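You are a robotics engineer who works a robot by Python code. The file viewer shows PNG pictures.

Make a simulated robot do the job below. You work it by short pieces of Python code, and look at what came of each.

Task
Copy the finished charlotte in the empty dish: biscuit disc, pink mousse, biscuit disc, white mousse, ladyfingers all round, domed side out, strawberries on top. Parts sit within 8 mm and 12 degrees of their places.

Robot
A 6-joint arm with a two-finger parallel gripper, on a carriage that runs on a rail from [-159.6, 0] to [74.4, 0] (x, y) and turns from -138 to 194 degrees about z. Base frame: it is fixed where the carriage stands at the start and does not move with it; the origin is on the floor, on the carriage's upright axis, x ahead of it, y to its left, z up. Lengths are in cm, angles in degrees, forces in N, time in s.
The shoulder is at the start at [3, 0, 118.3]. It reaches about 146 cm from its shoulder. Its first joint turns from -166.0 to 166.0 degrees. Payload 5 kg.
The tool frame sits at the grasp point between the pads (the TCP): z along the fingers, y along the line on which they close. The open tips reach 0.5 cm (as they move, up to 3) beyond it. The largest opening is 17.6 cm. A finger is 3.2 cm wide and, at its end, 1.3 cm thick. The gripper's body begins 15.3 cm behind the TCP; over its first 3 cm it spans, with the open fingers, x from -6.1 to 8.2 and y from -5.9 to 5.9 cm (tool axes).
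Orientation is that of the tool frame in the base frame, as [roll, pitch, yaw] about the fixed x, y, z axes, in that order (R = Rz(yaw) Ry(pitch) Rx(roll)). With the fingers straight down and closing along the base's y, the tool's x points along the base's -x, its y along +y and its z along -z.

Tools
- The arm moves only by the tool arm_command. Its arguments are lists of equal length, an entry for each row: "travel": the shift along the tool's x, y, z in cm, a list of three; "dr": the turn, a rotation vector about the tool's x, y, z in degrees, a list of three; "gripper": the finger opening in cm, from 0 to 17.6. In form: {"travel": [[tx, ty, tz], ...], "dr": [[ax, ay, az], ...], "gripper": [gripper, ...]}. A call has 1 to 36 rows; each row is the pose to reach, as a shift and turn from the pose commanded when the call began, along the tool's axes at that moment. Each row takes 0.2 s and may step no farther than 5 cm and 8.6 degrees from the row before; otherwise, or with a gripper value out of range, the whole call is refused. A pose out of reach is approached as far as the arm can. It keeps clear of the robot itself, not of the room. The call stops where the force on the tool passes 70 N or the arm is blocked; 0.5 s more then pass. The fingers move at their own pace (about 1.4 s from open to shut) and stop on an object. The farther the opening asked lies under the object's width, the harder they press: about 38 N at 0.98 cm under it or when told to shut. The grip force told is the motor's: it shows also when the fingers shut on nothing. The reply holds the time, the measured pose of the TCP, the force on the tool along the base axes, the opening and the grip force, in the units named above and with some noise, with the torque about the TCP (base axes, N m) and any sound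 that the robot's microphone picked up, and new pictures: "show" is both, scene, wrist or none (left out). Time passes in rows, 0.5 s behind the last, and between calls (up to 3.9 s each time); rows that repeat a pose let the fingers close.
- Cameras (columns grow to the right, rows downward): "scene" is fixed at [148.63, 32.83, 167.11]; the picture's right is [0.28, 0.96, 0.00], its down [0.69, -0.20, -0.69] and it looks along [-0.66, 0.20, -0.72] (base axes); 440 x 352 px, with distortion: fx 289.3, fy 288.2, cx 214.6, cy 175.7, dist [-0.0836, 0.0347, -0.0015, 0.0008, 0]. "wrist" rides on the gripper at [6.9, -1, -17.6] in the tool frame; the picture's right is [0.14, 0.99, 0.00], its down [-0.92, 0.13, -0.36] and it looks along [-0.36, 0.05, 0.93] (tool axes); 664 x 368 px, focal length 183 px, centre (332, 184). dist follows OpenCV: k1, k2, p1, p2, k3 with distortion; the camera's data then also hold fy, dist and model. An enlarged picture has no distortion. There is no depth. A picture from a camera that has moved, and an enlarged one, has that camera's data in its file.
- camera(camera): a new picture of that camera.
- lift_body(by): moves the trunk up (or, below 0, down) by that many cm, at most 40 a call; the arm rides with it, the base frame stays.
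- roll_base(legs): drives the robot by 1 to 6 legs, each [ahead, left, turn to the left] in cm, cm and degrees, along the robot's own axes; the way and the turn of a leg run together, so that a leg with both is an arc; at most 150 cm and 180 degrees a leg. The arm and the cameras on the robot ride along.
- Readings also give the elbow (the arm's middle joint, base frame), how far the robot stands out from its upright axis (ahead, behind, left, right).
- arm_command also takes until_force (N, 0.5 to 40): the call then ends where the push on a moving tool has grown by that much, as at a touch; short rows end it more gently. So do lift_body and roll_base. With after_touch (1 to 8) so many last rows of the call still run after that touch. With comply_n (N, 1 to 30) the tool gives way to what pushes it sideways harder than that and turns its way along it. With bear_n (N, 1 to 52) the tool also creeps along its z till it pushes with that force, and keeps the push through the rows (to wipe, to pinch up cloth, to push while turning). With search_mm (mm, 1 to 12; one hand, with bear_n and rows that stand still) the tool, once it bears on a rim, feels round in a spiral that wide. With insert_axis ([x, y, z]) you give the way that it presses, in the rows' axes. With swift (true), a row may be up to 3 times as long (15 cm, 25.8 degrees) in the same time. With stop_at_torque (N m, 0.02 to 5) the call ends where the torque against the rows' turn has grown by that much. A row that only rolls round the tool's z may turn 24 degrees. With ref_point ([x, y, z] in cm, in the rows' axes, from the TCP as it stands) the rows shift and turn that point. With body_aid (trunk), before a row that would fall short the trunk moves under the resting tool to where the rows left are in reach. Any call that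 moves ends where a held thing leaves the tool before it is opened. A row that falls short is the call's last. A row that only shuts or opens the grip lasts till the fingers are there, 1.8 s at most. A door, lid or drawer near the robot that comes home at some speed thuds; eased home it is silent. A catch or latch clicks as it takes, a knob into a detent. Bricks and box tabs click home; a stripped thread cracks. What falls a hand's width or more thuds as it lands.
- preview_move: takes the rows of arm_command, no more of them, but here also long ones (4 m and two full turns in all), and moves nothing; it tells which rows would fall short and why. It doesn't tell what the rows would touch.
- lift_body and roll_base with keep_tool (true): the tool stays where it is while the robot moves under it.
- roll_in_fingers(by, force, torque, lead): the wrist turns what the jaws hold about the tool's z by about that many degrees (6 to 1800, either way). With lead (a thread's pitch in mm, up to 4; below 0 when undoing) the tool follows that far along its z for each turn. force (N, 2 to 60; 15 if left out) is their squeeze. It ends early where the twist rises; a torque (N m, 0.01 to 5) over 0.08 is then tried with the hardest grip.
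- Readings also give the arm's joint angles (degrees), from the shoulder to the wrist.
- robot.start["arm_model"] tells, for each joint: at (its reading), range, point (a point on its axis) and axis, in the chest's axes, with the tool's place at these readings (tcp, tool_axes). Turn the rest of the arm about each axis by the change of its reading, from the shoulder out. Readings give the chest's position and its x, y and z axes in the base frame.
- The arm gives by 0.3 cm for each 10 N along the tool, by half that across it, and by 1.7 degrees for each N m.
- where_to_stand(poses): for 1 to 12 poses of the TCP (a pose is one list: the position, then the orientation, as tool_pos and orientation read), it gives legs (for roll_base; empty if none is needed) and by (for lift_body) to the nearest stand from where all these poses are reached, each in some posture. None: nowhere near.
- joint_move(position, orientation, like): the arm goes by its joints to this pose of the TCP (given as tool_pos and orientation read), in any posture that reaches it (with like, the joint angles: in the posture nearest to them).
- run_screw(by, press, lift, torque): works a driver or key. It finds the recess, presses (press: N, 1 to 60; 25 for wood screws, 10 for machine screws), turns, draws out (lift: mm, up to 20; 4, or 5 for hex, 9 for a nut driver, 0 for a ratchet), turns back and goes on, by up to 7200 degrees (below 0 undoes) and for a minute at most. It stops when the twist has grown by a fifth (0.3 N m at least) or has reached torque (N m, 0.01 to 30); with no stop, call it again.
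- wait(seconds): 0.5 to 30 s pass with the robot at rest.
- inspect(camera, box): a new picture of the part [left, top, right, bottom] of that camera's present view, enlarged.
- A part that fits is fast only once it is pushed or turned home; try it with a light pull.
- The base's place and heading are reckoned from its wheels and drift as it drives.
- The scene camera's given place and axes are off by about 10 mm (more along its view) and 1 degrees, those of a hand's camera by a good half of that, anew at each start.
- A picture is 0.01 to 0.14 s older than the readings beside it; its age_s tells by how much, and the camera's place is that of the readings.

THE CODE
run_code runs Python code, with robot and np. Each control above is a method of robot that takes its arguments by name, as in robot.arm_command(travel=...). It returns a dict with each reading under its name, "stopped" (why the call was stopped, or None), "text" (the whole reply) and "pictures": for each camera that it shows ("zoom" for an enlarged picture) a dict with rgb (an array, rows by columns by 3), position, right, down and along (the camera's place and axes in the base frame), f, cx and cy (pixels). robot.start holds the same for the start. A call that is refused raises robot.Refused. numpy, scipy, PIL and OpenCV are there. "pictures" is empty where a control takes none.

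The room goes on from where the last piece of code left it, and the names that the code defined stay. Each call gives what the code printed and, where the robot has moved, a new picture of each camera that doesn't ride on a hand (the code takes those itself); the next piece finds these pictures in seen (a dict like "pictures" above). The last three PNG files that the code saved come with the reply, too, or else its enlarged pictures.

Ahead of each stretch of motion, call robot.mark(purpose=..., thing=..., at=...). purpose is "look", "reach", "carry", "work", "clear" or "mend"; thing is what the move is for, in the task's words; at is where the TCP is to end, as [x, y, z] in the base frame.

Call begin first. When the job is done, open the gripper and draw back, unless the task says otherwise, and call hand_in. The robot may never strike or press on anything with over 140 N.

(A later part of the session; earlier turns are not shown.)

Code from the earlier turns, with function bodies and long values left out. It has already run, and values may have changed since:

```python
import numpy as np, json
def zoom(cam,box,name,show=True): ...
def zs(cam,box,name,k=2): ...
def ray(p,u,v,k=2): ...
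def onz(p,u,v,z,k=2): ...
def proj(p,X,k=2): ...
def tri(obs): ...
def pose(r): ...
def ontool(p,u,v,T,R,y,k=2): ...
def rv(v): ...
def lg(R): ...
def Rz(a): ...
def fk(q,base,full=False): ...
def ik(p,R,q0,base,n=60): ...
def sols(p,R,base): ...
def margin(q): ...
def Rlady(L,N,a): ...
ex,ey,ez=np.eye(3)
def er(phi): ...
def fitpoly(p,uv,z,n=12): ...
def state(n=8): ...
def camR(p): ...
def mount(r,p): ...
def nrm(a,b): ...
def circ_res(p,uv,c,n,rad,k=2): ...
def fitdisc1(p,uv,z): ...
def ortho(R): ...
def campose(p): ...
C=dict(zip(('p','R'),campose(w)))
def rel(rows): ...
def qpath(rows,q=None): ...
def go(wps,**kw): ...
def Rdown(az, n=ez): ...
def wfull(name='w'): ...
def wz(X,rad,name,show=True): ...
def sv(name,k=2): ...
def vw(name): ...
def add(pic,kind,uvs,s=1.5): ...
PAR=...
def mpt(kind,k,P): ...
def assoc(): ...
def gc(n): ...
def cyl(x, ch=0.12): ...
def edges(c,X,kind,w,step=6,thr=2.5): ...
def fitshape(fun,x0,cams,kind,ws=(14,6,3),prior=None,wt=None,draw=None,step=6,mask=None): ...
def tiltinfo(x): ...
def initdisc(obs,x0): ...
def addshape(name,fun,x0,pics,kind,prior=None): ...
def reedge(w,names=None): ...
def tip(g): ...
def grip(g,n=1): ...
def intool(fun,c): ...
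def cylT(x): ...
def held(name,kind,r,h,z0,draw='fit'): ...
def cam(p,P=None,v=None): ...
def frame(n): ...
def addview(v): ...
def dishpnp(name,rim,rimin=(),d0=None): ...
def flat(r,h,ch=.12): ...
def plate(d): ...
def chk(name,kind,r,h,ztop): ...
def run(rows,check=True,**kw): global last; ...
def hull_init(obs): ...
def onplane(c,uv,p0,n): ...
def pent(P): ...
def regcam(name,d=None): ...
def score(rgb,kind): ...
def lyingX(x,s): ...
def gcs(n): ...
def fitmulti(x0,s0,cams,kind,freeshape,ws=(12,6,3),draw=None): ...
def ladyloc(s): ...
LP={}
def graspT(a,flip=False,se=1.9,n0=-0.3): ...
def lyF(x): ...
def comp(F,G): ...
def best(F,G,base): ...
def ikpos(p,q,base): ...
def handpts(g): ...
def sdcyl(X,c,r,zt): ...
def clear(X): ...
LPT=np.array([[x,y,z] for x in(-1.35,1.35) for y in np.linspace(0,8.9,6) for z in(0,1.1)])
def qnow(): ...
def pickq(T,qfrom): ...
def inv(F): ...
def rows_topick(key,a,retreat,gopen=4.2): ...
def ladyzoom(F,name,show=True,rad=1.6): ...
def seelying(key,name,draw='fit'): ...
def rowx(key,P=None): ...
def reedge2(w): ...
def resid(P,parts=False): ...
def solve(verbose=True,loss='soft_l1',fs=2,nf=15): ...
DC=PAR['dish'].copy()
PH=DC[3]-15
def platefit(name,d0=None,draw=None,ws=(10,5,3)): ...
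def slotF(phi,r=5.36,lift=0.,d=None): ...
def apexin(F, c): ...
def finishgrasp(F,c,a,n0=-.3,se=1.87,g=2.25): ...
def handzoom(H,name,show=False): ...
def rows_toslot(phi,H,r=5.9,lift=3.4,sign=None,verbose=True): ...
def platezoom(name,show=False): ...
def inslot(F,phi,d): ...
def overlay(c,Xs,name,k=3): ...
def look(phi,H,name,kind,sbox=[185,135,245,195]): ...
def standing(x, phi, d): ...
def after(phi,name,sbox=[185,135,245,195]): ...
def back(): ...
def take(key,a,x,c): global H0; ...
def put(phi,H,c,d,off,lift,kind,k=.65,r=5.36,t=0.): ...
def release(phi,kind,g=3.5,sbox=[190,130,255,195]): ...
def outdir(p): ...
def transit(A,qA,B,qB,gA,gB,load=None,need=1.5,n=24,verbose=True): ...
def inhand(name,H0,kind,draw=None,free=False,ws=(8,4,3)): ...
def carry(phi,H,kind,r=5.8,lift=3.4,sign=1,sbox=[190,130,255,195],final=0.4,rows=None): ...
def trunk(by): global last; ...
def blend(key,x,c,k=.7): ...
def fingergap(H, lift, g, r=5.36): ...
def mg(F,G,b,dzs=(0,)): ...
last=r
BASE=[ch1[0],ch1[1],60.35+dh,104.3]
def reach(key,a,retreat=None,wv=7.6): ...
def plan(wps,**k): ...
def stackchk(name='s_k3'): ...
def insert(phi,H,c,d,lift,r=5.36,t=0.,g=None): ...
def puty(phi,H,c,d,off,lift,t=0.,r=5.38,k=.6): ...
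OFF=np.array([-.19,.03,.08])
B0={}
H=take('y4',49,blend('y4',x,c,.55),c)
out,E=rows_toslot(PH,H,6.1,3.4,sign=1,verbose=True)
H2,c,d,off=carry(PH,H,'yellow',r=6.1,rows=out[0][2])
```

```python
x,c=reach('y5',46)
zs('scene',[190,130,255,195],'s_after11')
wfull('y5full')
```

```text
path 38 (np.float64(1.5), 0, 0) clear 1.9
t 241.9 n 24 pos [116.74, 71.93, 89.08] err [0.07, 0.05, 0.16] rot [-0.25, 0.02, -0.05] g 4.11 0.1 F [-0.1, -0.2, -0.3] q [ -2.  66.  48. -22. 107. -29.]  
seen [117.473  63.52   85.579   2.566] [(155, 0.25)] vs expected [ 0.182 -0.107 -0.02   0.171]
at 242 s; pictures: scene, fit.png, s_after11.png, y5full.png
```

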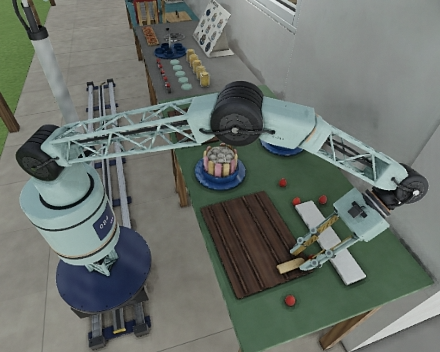

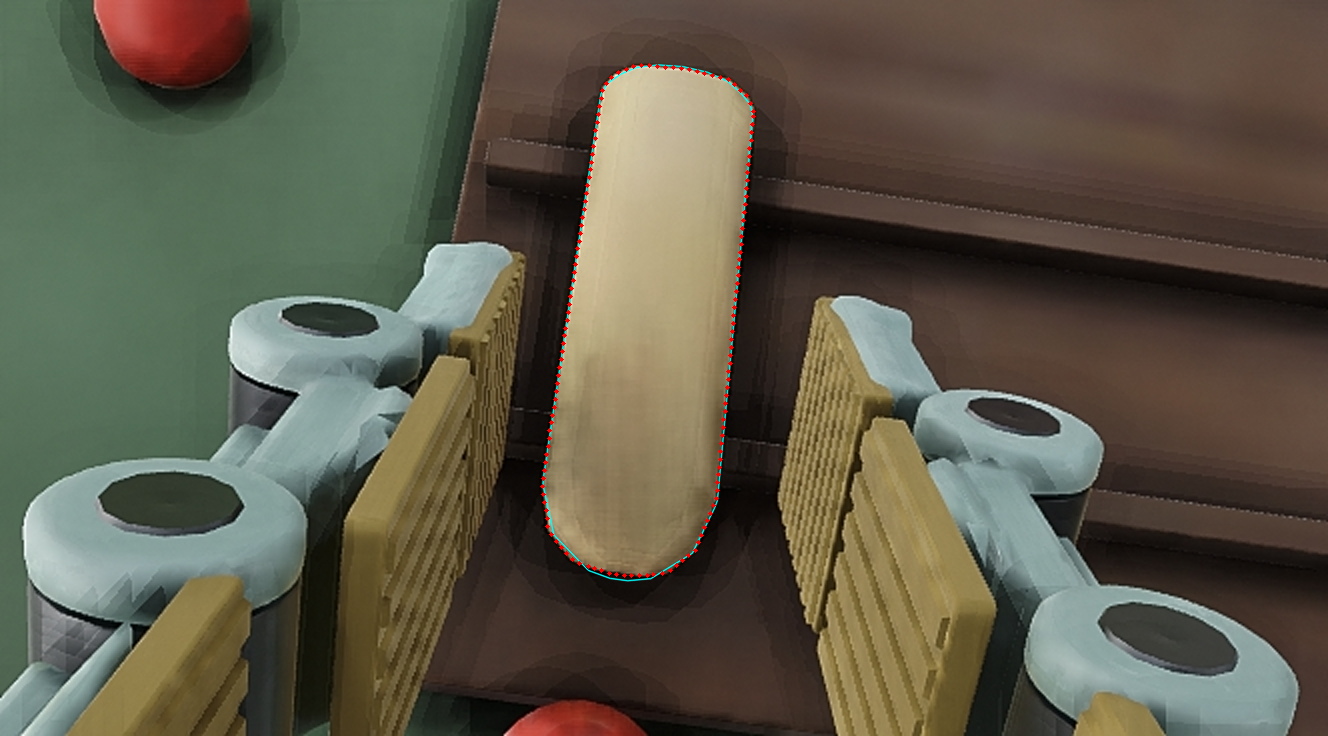

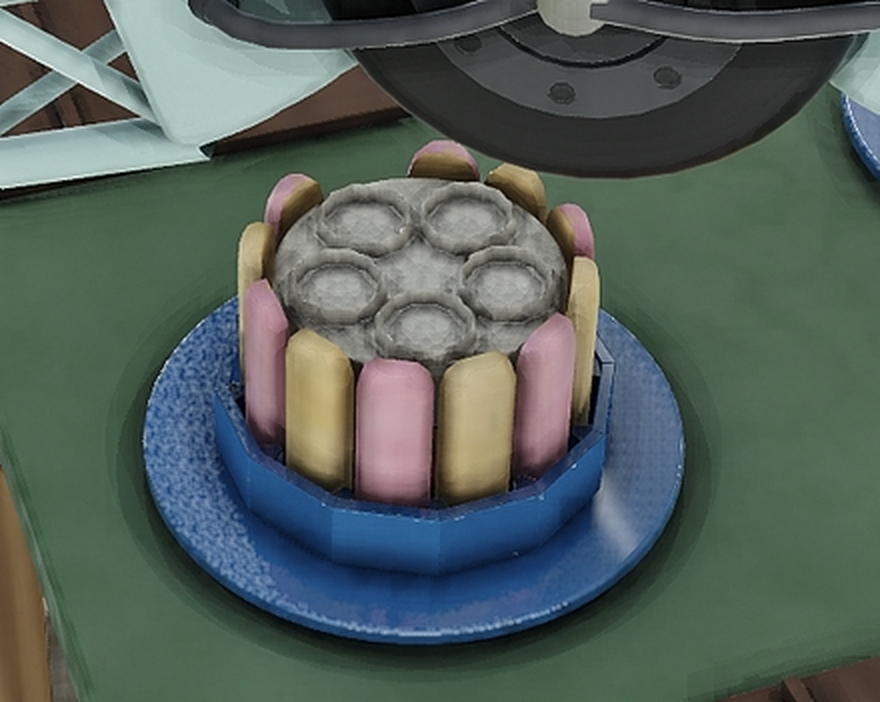

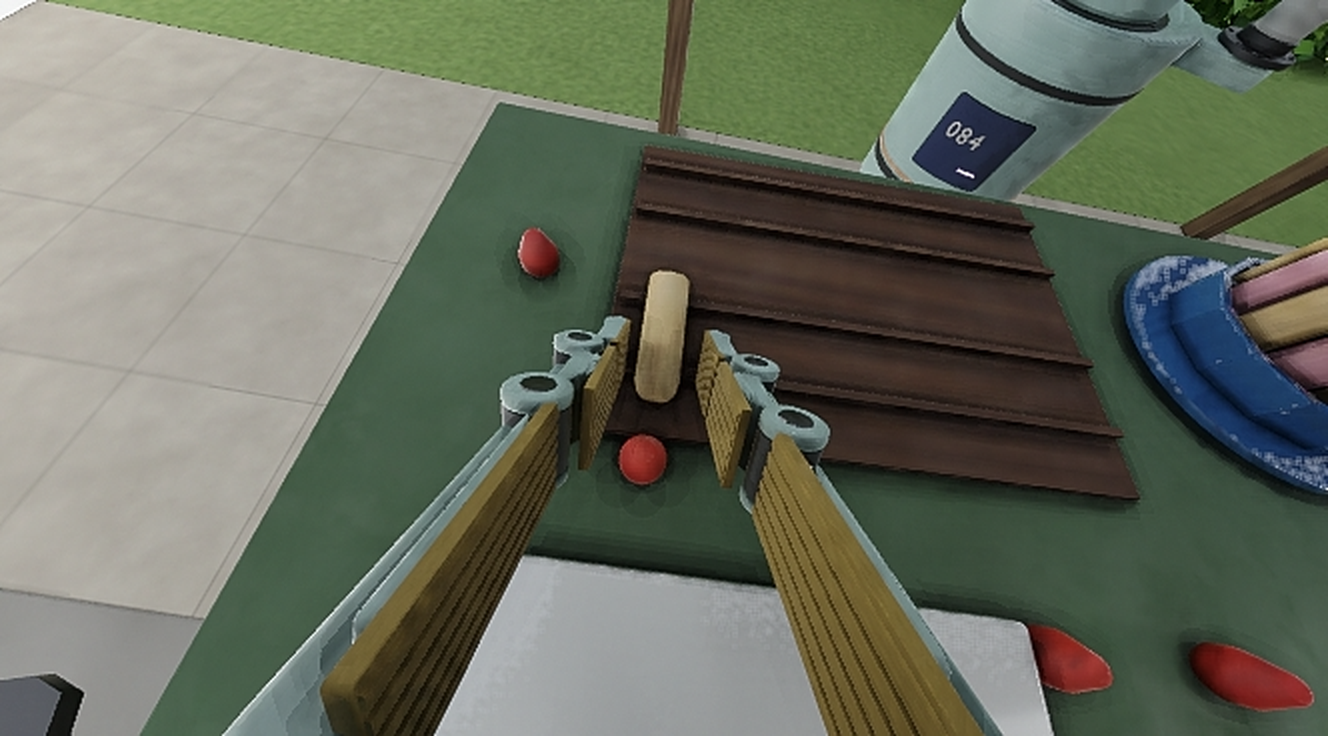

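```python
for k_ in ('b0','b1','b3','b4'):
    wz(B0[k_][None]+[.2,0,.2],2.6,'y5_'+k_,True)
OFFy5=gc('y5_b3')['T']-C['p']-OFF;print(OFFy5)
H=take('y5',46,blend('y5',x,c,.55),c)
sv('y5_b4');sv('y5_b1')
```

```text
[0.257 0.019 0.077]
apex [-0.143  1.559  0.415] move [ 0.147 -0.073 -0.655]
t 243.4 n 4 pos [117.0, 71.91, 88.28] err [-0.03, -0.12, -0.01] rot [-0.21, -0.09, -0.07] g 2.6 15.0 F [-0.8, 0.3, 0.1] q [ -2.  66.  49. -22. 106. -29.]  
in hand [ 0.028  0.031  0.06  -0.009 -0.008  0.033] [(112, 0.25)]
at 243 s; pictures: scene, fit2.png, y5_b4.png, y5_b1.png
```

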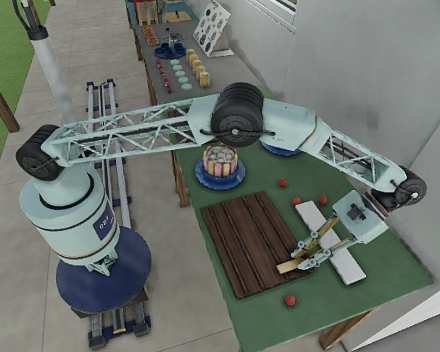

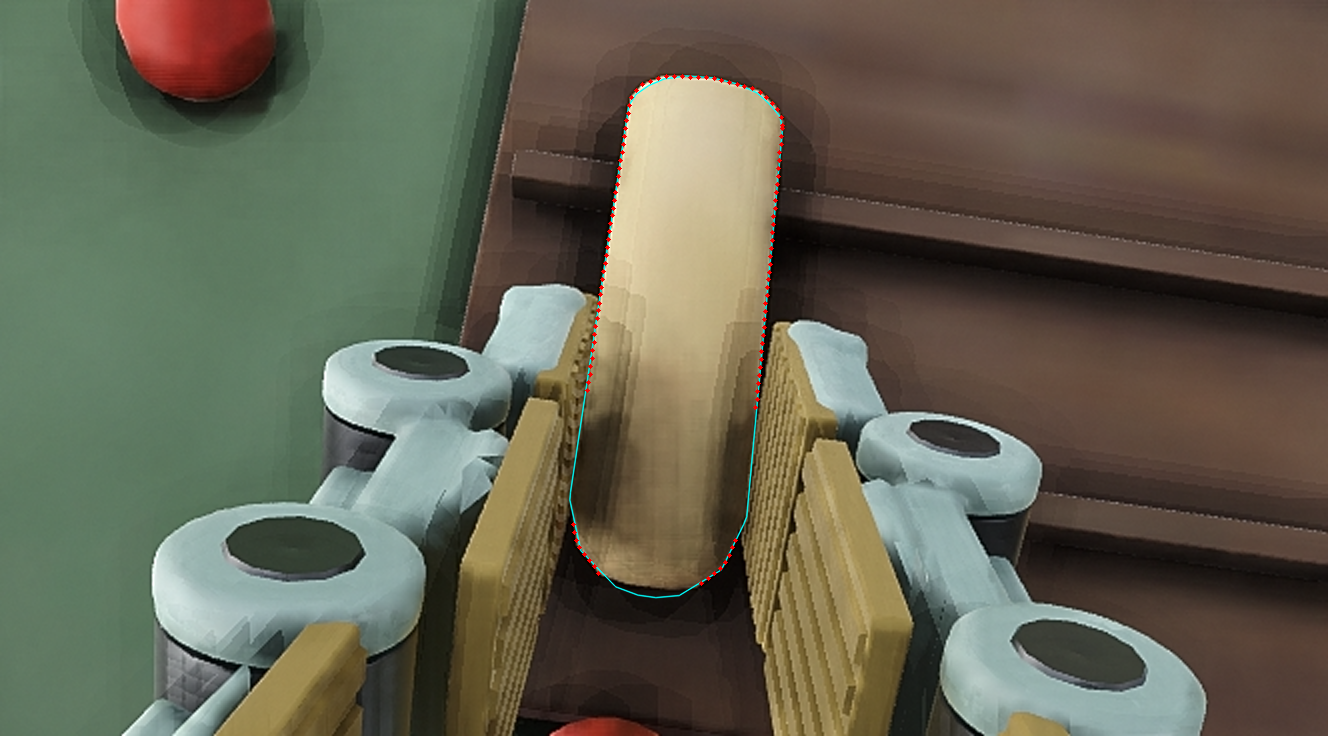

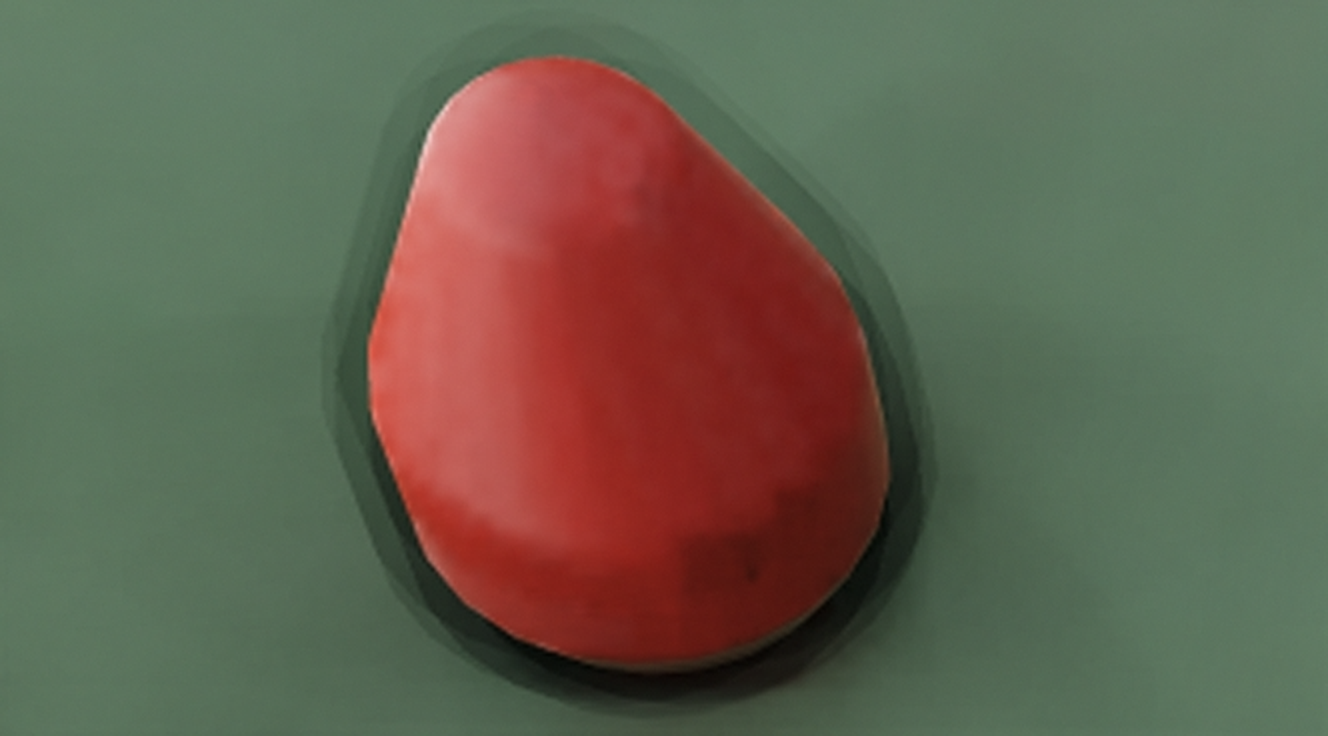

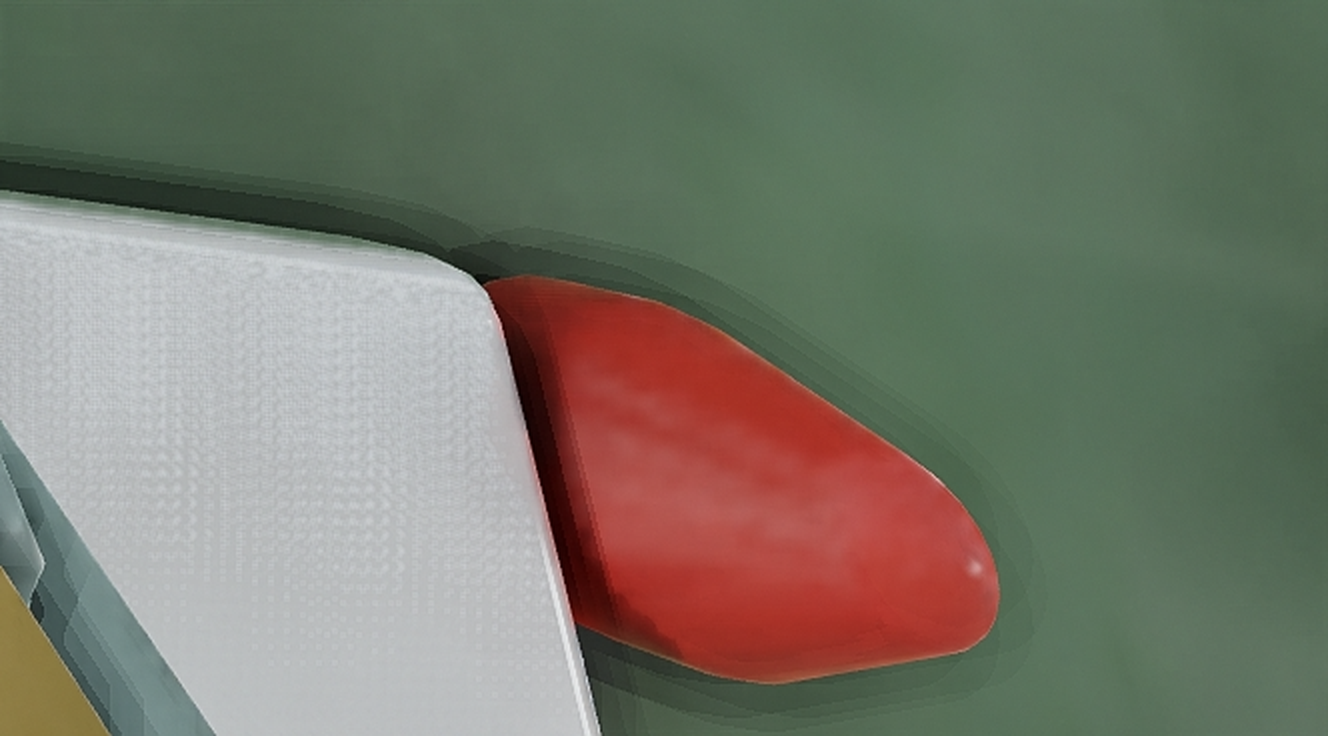

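```python
def rotb(P,ang):
    o=np.array([BASE[0],BASE[1],0.]);R=Rz(ang);return (o+R@(P[0]-o),R@P[1])
DEL=18.;phi=PH+180;G=inv(H);load=H[0]+LPT@H[1].T
Ew=comp(slotF(phi,6.1,3.4),G);Ew=(Ew[0]-OFF,Ew[1])
Uw=(Ew[0]+er(phi)*1.5+ez*8.0,Ew[1]);Fw_=(Ew[0]-er(phi)*.75-ez*1.6,Ew[1])
U=rotb(Uw,-DEL);Ev=rotb(Ew,-DEL);Fv=rotb(Fw_,-DEL)
print(U[0],Ev[0],[q.round() for q in sols(*U,BASE)],[q.round() for q in sols(*Fv,BASE)])
A=(C['p']+[0,0,3.],C['R']);qA=ik(*A,qnow(),BASE)[0];out=[]
for qB in sols(*U,BASE):
    if margin(qB)<1.2 or qB[4]<0:continue
    try:W=transit(A,qA,U,qB,C['g'],C['g'],load,need=2.0)
    except Exception as e:print('no path',qB.round());continue
    rows=plan([(A[0],A[1],C['g'])]+W+[(U[0],U[1],C['g'])],vend=.6,acc=1.3,blend=2.5);out.append((len(rows),qB,rows))
    print(len(rows),qB.round(),[round(float(clear(p+np.r_[handpts(2.6),load]@R.T)),1) for p,R,g in rows])
out.sort(key=lambda t:t[0]);rows=out[0][2]
print(robot.preview_move(**rel(rows[:34]+[(Ev[0],Ev[1],C['g']),(Fv[0],Fv[1],C['g'])]))['text'])
print([round(float(clear(P[0]+np.r_[handpts(2.6),load]@P[1].T)),1) for a in np.arange(0,DEL+.1,2) for P in [rotb(U,a)]])
print(last['text'])
```

```text
[ 79.83   57.726 104.788] [81.283 57.354 96.788] [array([-38.,  22., 119., -44.,  66., 141.]), array([-38.,  22., 119., 136., -66., -39.])] [array([-36.,  29., 124., -50.,  58., 150.]), array([-36.,  29., 124., 130., -58., -30.])]
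path 42 (np.float64(0.0), 0, 0) clear 1.8
26 [-38.  22. 119. -44.  66. 141.] [-1.1, 0.9, 1.8, 2.6, 3.4, 4.3, 5.2, 6.0, 6.6, 7.0, 7.5, 7.8, 8.1, 8.4, 8.6, 8.5, 7.2, 6.3, 5.6, 5.2, 4.9, 4.8, 4.8, 4.7, 4.7, 4.7]
every row is in reach
[4.7, 3.2, 2.5, 2.5, 2.5, 2.5, 2.5, 2.5, 2.5, 2.7]
time_s: 243.4
tool_pos: [117.0, 71.91, 88.28]
orientation: [-180.0, -46.1, -87.7]
ft_force: [-0.8, 0.3, 0.1]
mean force: [-0.18, 0.23, -0.19]
moment: [0.01, 0.0, 0.03]
grip_width: 2.6
finger_force: 15.0
joint angles: [-1.5, 65.8, 0.0, 48.7, -22.4, 106.1, -28.8]
elbow: [94.96, 56.64, 126.81]
joints allow a turn about the tool's z of: [200.0, -140.0]
trunk travel left (down, up): [-1.0, 34.0]
robot x, y, heading: [64.6, -0.15, 60.5]
stands out: [114.8, 134.2, 221.3, 35.2]
chest position: [64.43, -0.11, 104.25]
chest axes: [[0.4958, 0.8685, 0.0], [-0.8685, 0.4958, 0.0], [0.0, 0.0, 1.0]]
at 243 s; pictures: scene
```

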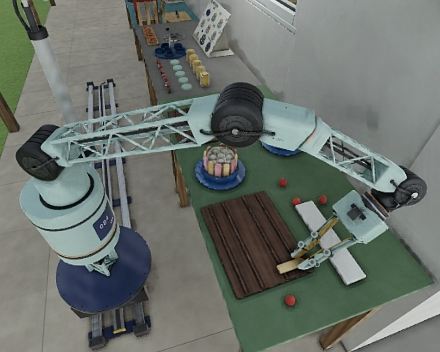

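```python
robot.mark(purpose='carry',thing='yellow ladyfinger',at=(comp(slotF(phi,5.36,1.95),inv(H))[0]-OFF).round(1).tolist())
run(rows);assert not last['stopped']
platezoom('t0_pl');wfull('t0');c0=gc('t0');T0c=(c0['T'].copy(),c0['R'].copy());keepC=dict(C);keepB=list(BASE)
ch0=np.array(last['chest position']);ax0=np.array(last['chest axes'])
handzoom(H,'k3');H2,x_,info=inhand('k3',H,'yellow',free=True,draw=None);print('slip',x_,info)
F=comp((c0['T'],c0['R']),H2);print('foot',F[0]);assert F[0][2]>96
r=robot.roll_base(legs=[[0,0,DEL]]);last=r;print(r['text'])
wfull('t1')
```

```text
t 248.9 n 26 pos [79.92, 57.79, 104.83] err [-0.0, 0.08, 0.12] rot [0.22, 0.23, -0.1] g 2.6 15.1 F [0.4, 0.1, -0.3] q [-38.  22. 119. -44.  66. 141.]  
slip [-0.004  0.    -0.    -0.157 -0.007 -0.008] [(90, 0.25)]
foot [82.526 57.113 96.64 ]
time_s: 250.2
tool_pos: [60.49, 59.61, 104.97]
orientation: [179.7, 44.5, -176.0]
ft_force: [-1.1, -0.9, -0.5]
moment: [0.08, -0.15, 0.05]
grip_width: 2.6
finger_force: 15.2
joint angles: [-38.0, 22.3, 0.0, 119.3, -44.9, 66.8, 141.7]
elbow: [52.29, 28.79, 162.8]
trunk travel left (down, up): [-1.0, 34.0]
robot x, y, heading: [64.78, -0.12, 78.7]
stands out: [61.6, 61.2, 245.1, 34.9]
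chest position: [64.4, -0.11, 104.25]
chest axes: [[0.1941, 0.981, 0.0002], [-0.981, 0.1941, -0.0002], [-0.0003, -0.0001, 1.0]]
at 250 s; pictures: scene, t0.png, t1.png
```

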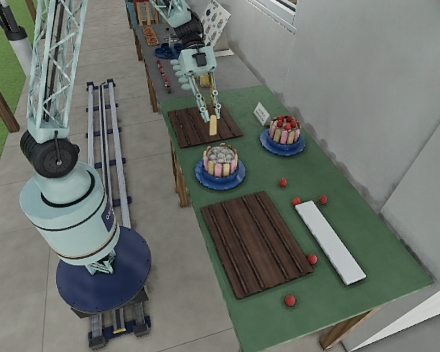

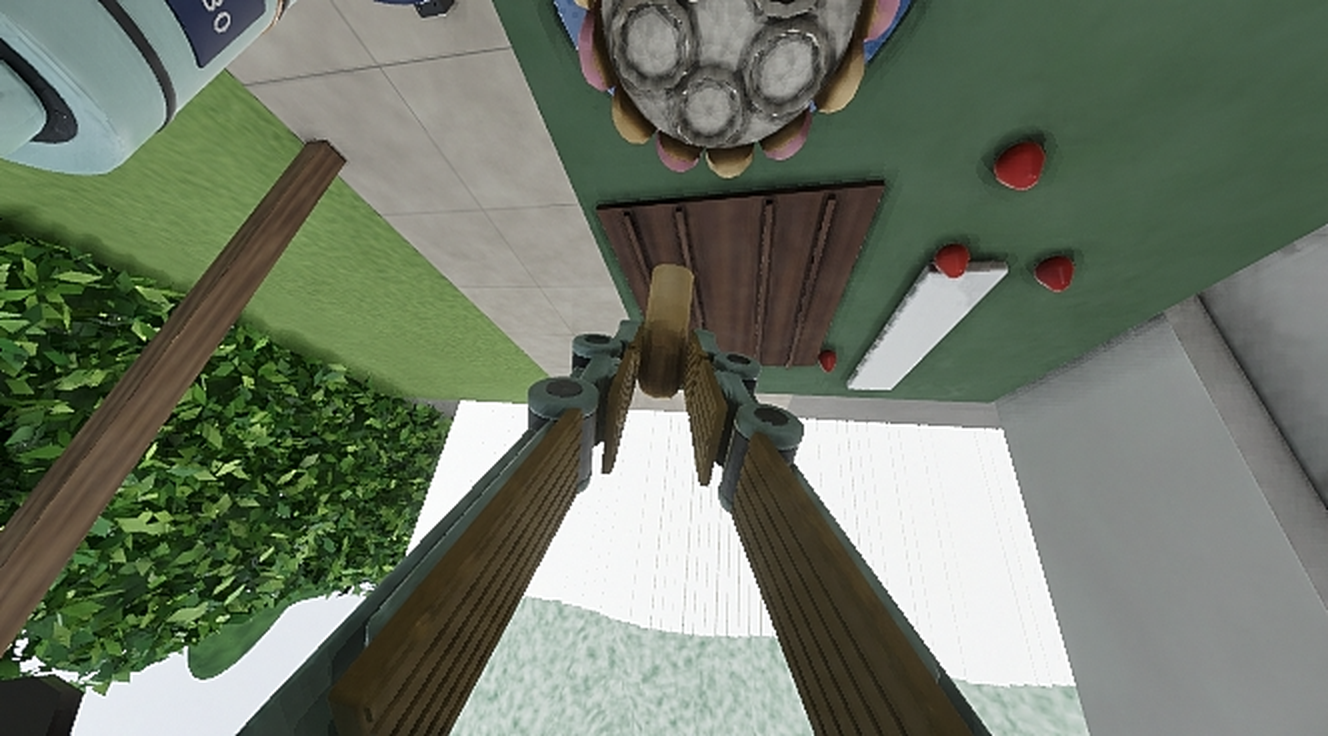

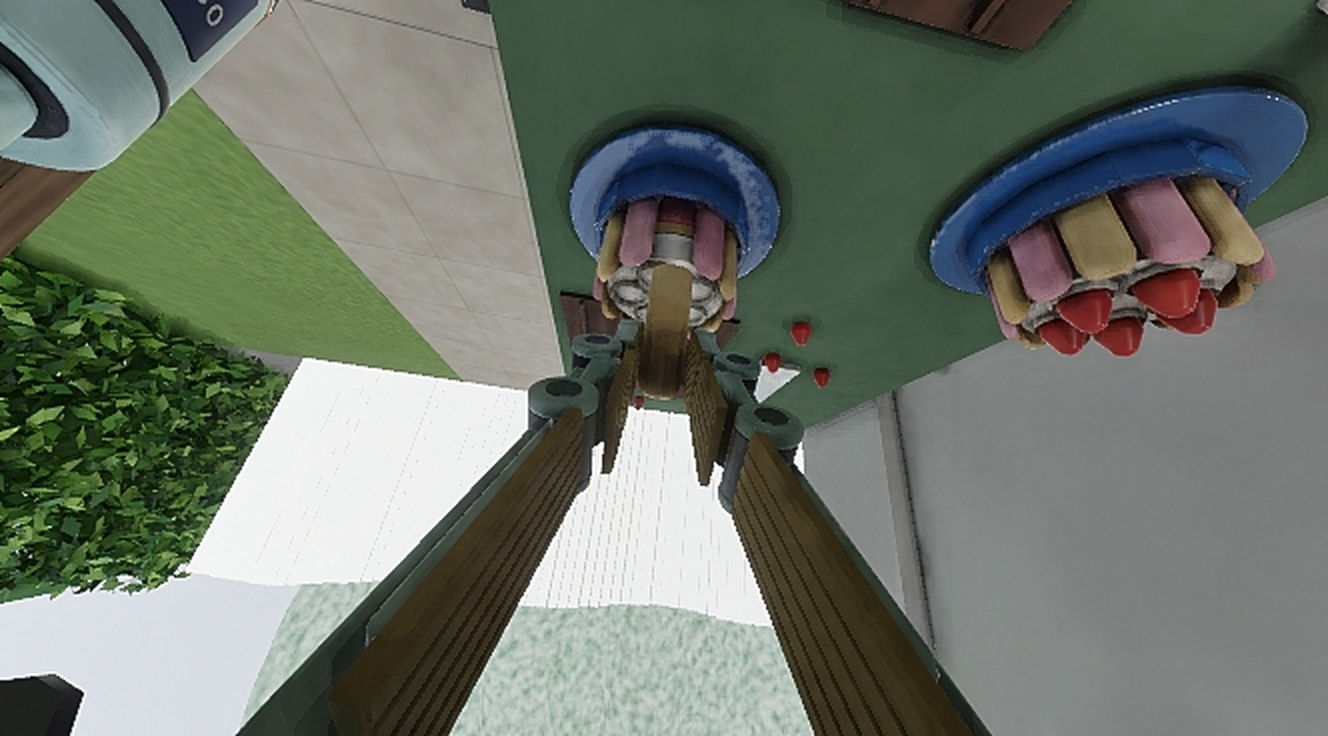

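```python
ch1=np.array(last['chest position']);ax1=np.array(last['chest axes'])
dh=np.degrees(np.arctan2(ax1[0,1],ax1[0,0])-np.arctan2(ax0[0,1],ax0[0,0]));print(dh,ch1-ch0)
P=rotb((keepC['p'],keepC['R']),dh);C['p'],C['R']=P;BASE[2]=keepB[2]+dh
r=robot.camera(camera='wrist');wp=r['pictures']['wrist'];Tc,Rc=campose(wp);print('err',Tc-C['p'],np.degrees(lg(Rc@C['R'].T)),qnow())
platezoom('t1_pl');d,info=platefit('t1_pl',draw='fit',ws=(25,14,6,3));c=gc('t1_pl');print(d,info,'off',c['T']+DC[:3]-d-C['p'],PAR['dish'],PAR['mod'])
wz(np.array([[61.3,92.7,90.]]),10,'t1_mod',False)
m,info=platefit('t1_mod',PAR['mod'],draw='fit2',ws=(25,14,6,3));print(m,info)
handzoom(H,'k3');H2,x_,info=inhand('k3',H,'yellow',free=True,draw=None);print('slip',x_,info)
print(inslot(comp((c['T'],c['R']),H),phi,d))
wz(np.array([[61.3,92.7,95.]]),5.5,'t1_modb',True)
```

```text
18.531610694593535 [-0.03  0.01  0.  ]
err [-0.235  0.064  0.029] [ 0.144 -0.421  0.203] [-37.763  22.123 119.412 -44.497  66.479 141.186]
[71.44  60.34  87.862] [(126, 0.28)] off [-0.189  0.033  0.156] [71.486 60.308 87.989 18.657] [61.273 92.734 14.82 ]
[61.273 92.734 14.82 ] [(0, 0)]
slip [ 0.016  0.    -0.     1.042 -0.006 -0.69 ] [(91, 0.74)]
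foot t -0.06 r 8.09 lift 11.50 | at 7.8: t -0.04 r 8.15 | yaw 0.7
at 250 s; pictures: fit.png, fit2.png, t1_modb.png
```

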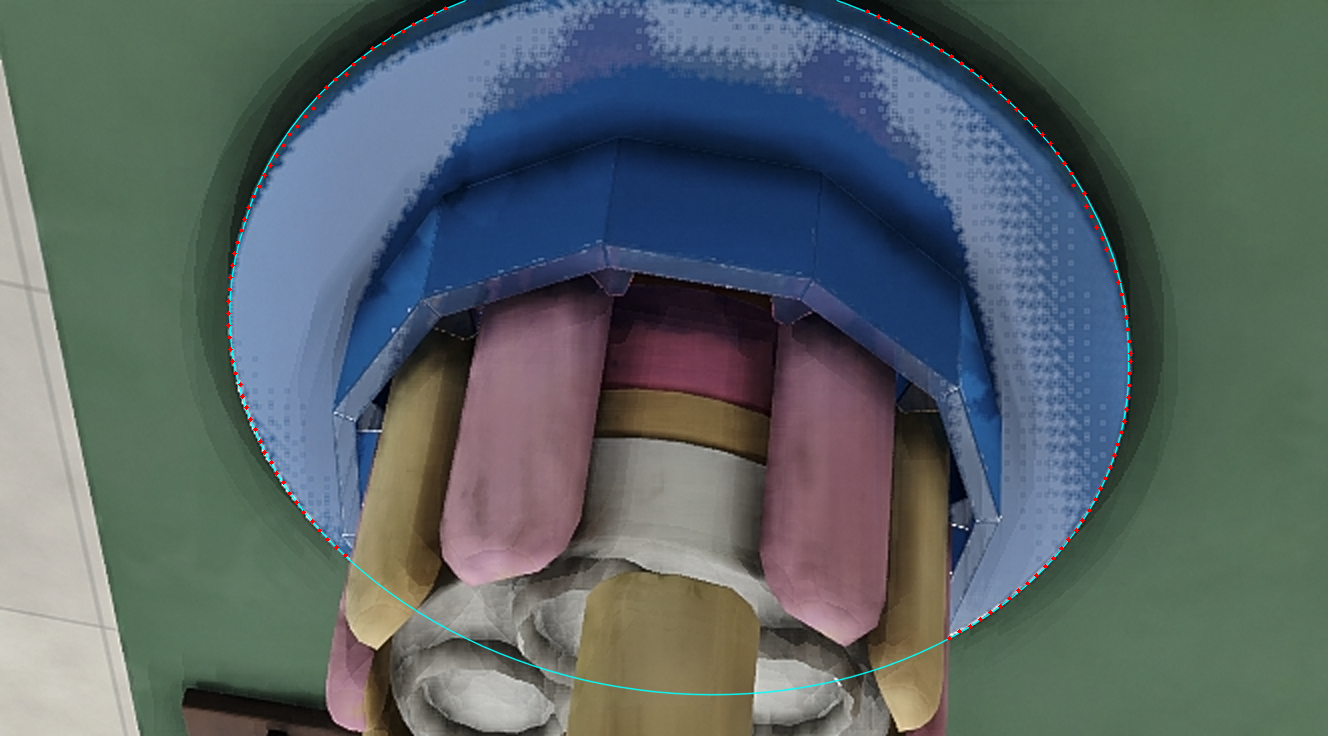

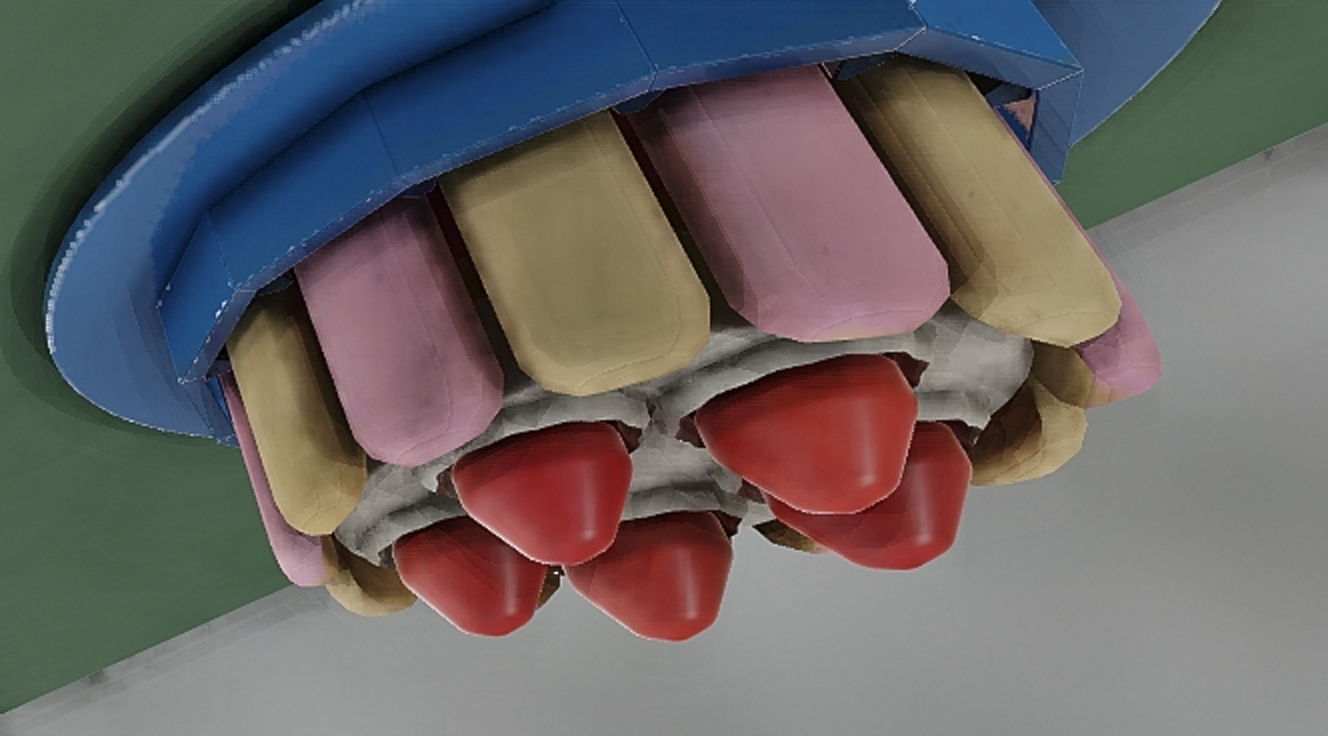

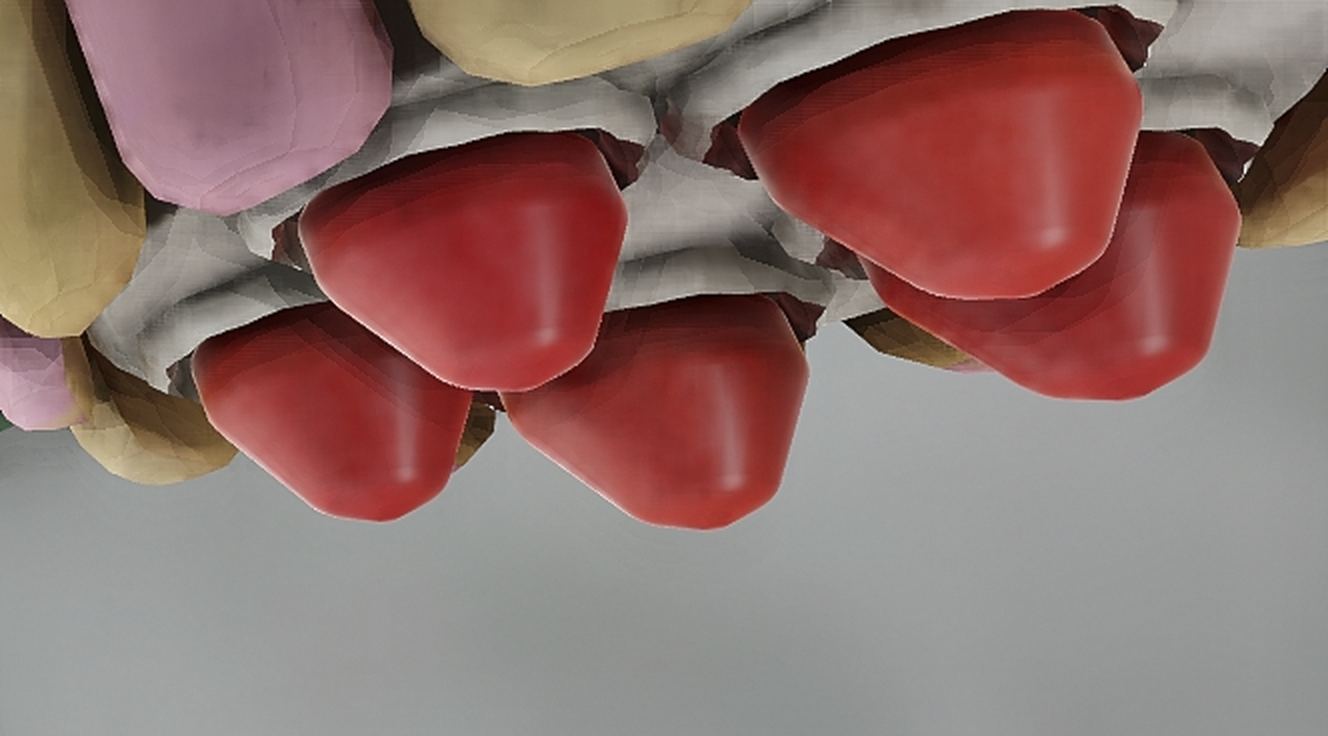

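```python
OFF=np.array([-.15,.0,.06])
Ew=comp(slotF(phi,6.1,3.4),G);Ew=(Ew[0]-OFF,Ew[1])
rows=plan([(Ew[0]+er(phi)*1.3+ez*2.0,Ew[1],C['g']),(Ew[0],Ew[1],C['g'])],vend=.6,acc=1.3,blend=2.5)
H2,c,d,off=carry(phi,H,'yellow',r=6.1,rows=rows,final=1.95)
```

```text
t 252.0 n 8 pos [62.79, 59.74, 96.74] err [-0.17, -0.09, -0.03] rot [0.14, -0.23, 0.35] g 2.6 14.9 F [-0.3, 0.3, -0.2] q [-36.  28. 124. -49.  59. 149.]  
slip [ 0.002 -0.    -0.    -0.155 -0.012 -0.002] [(91, 0.25)]
dish [71.464 60.295 87.913] [(132, 0.28)] off [-0.143 -0.077  0.048]
foot t 0.04 r 6.06 lift 3.40 | at 7.8: t 0.06 r 6.10 | yaw 0.3
foot t 0.04 r 6.08 lift 3.40 | at 7.8: t 0.06 r 6.09 | yaw 0.3
at 252 s; pictures: scene, fit.png, s_k3.png
```

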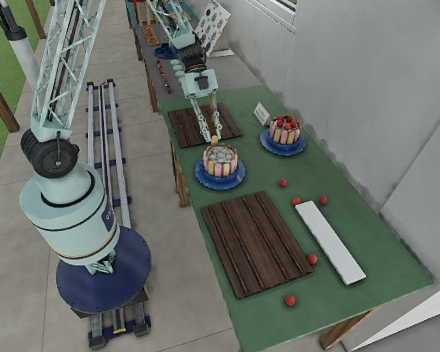

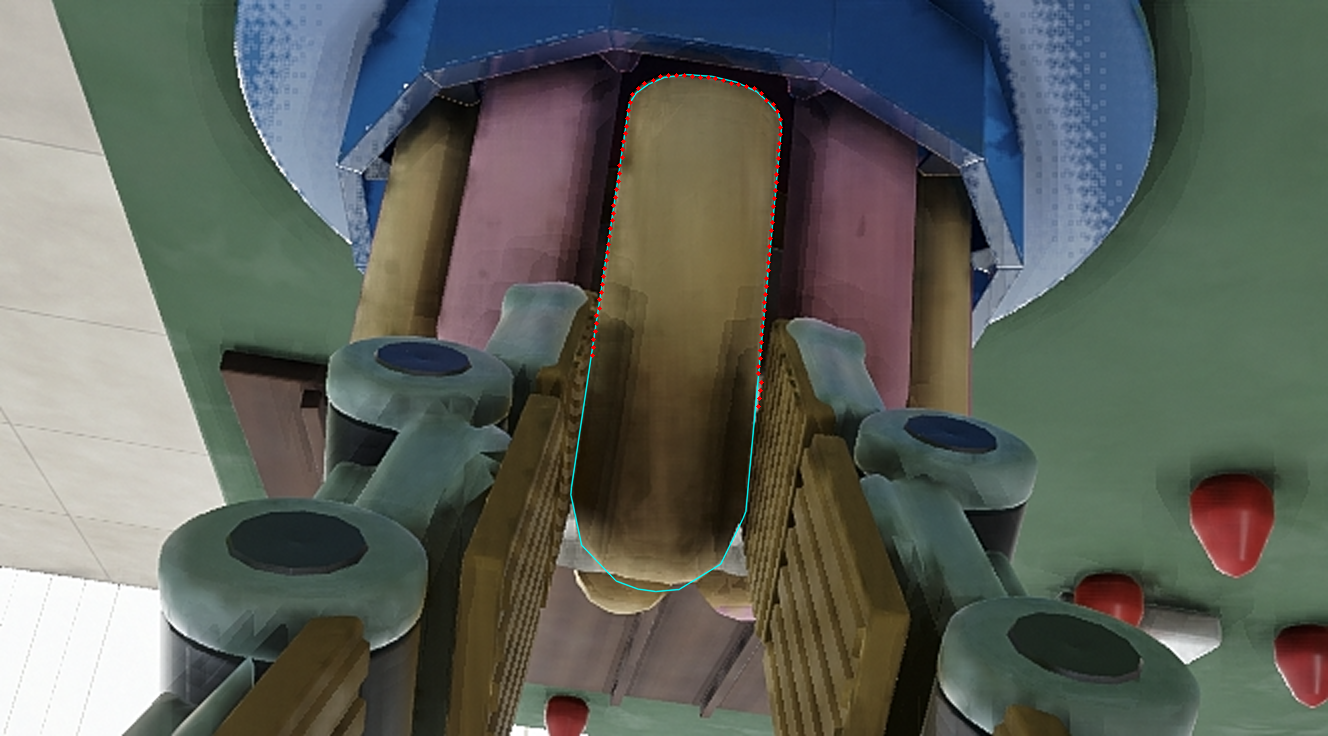

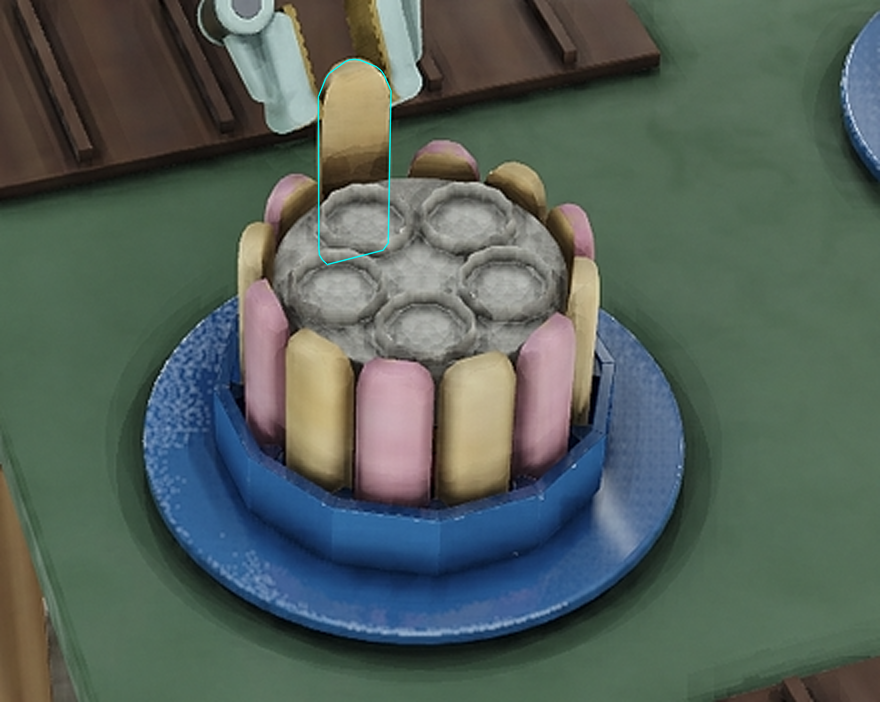

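```python
puty(phi,H,c,d,off,1.95,t=-.03,r=5.39,k=.55)
```

```text
t 253.8 n 7 pos [63.32, 59.86, 95.47] err [-0.12, 0.03, 0.1] rot [0.12, -0.22, 0.4] g 2.6 15.0 F [-0.2, -0.8, 0.1] q [-36.  29. 124. -51.  58. 150.]  
foot t -0.07 r 5.37 lift 2.02 | at 7.8: t -0.06 r 5.40 | yaw 0.4 off [-0.128  0.001  0.127]
t 254.4 n 1 pos [63.33, 59.87, 95.46] err [-0.06, -0.07, 0.1] rot [0.12, -0.15, -0.14] g 3.33 0.1 F [-0.1, 0.0, 0.2] q [-35.  29. 124. -50.  58. 150.]  
off [-0.145  0.005  0.122]
at 255 s; pictures: scene, ov.png, s_tmp.png
```

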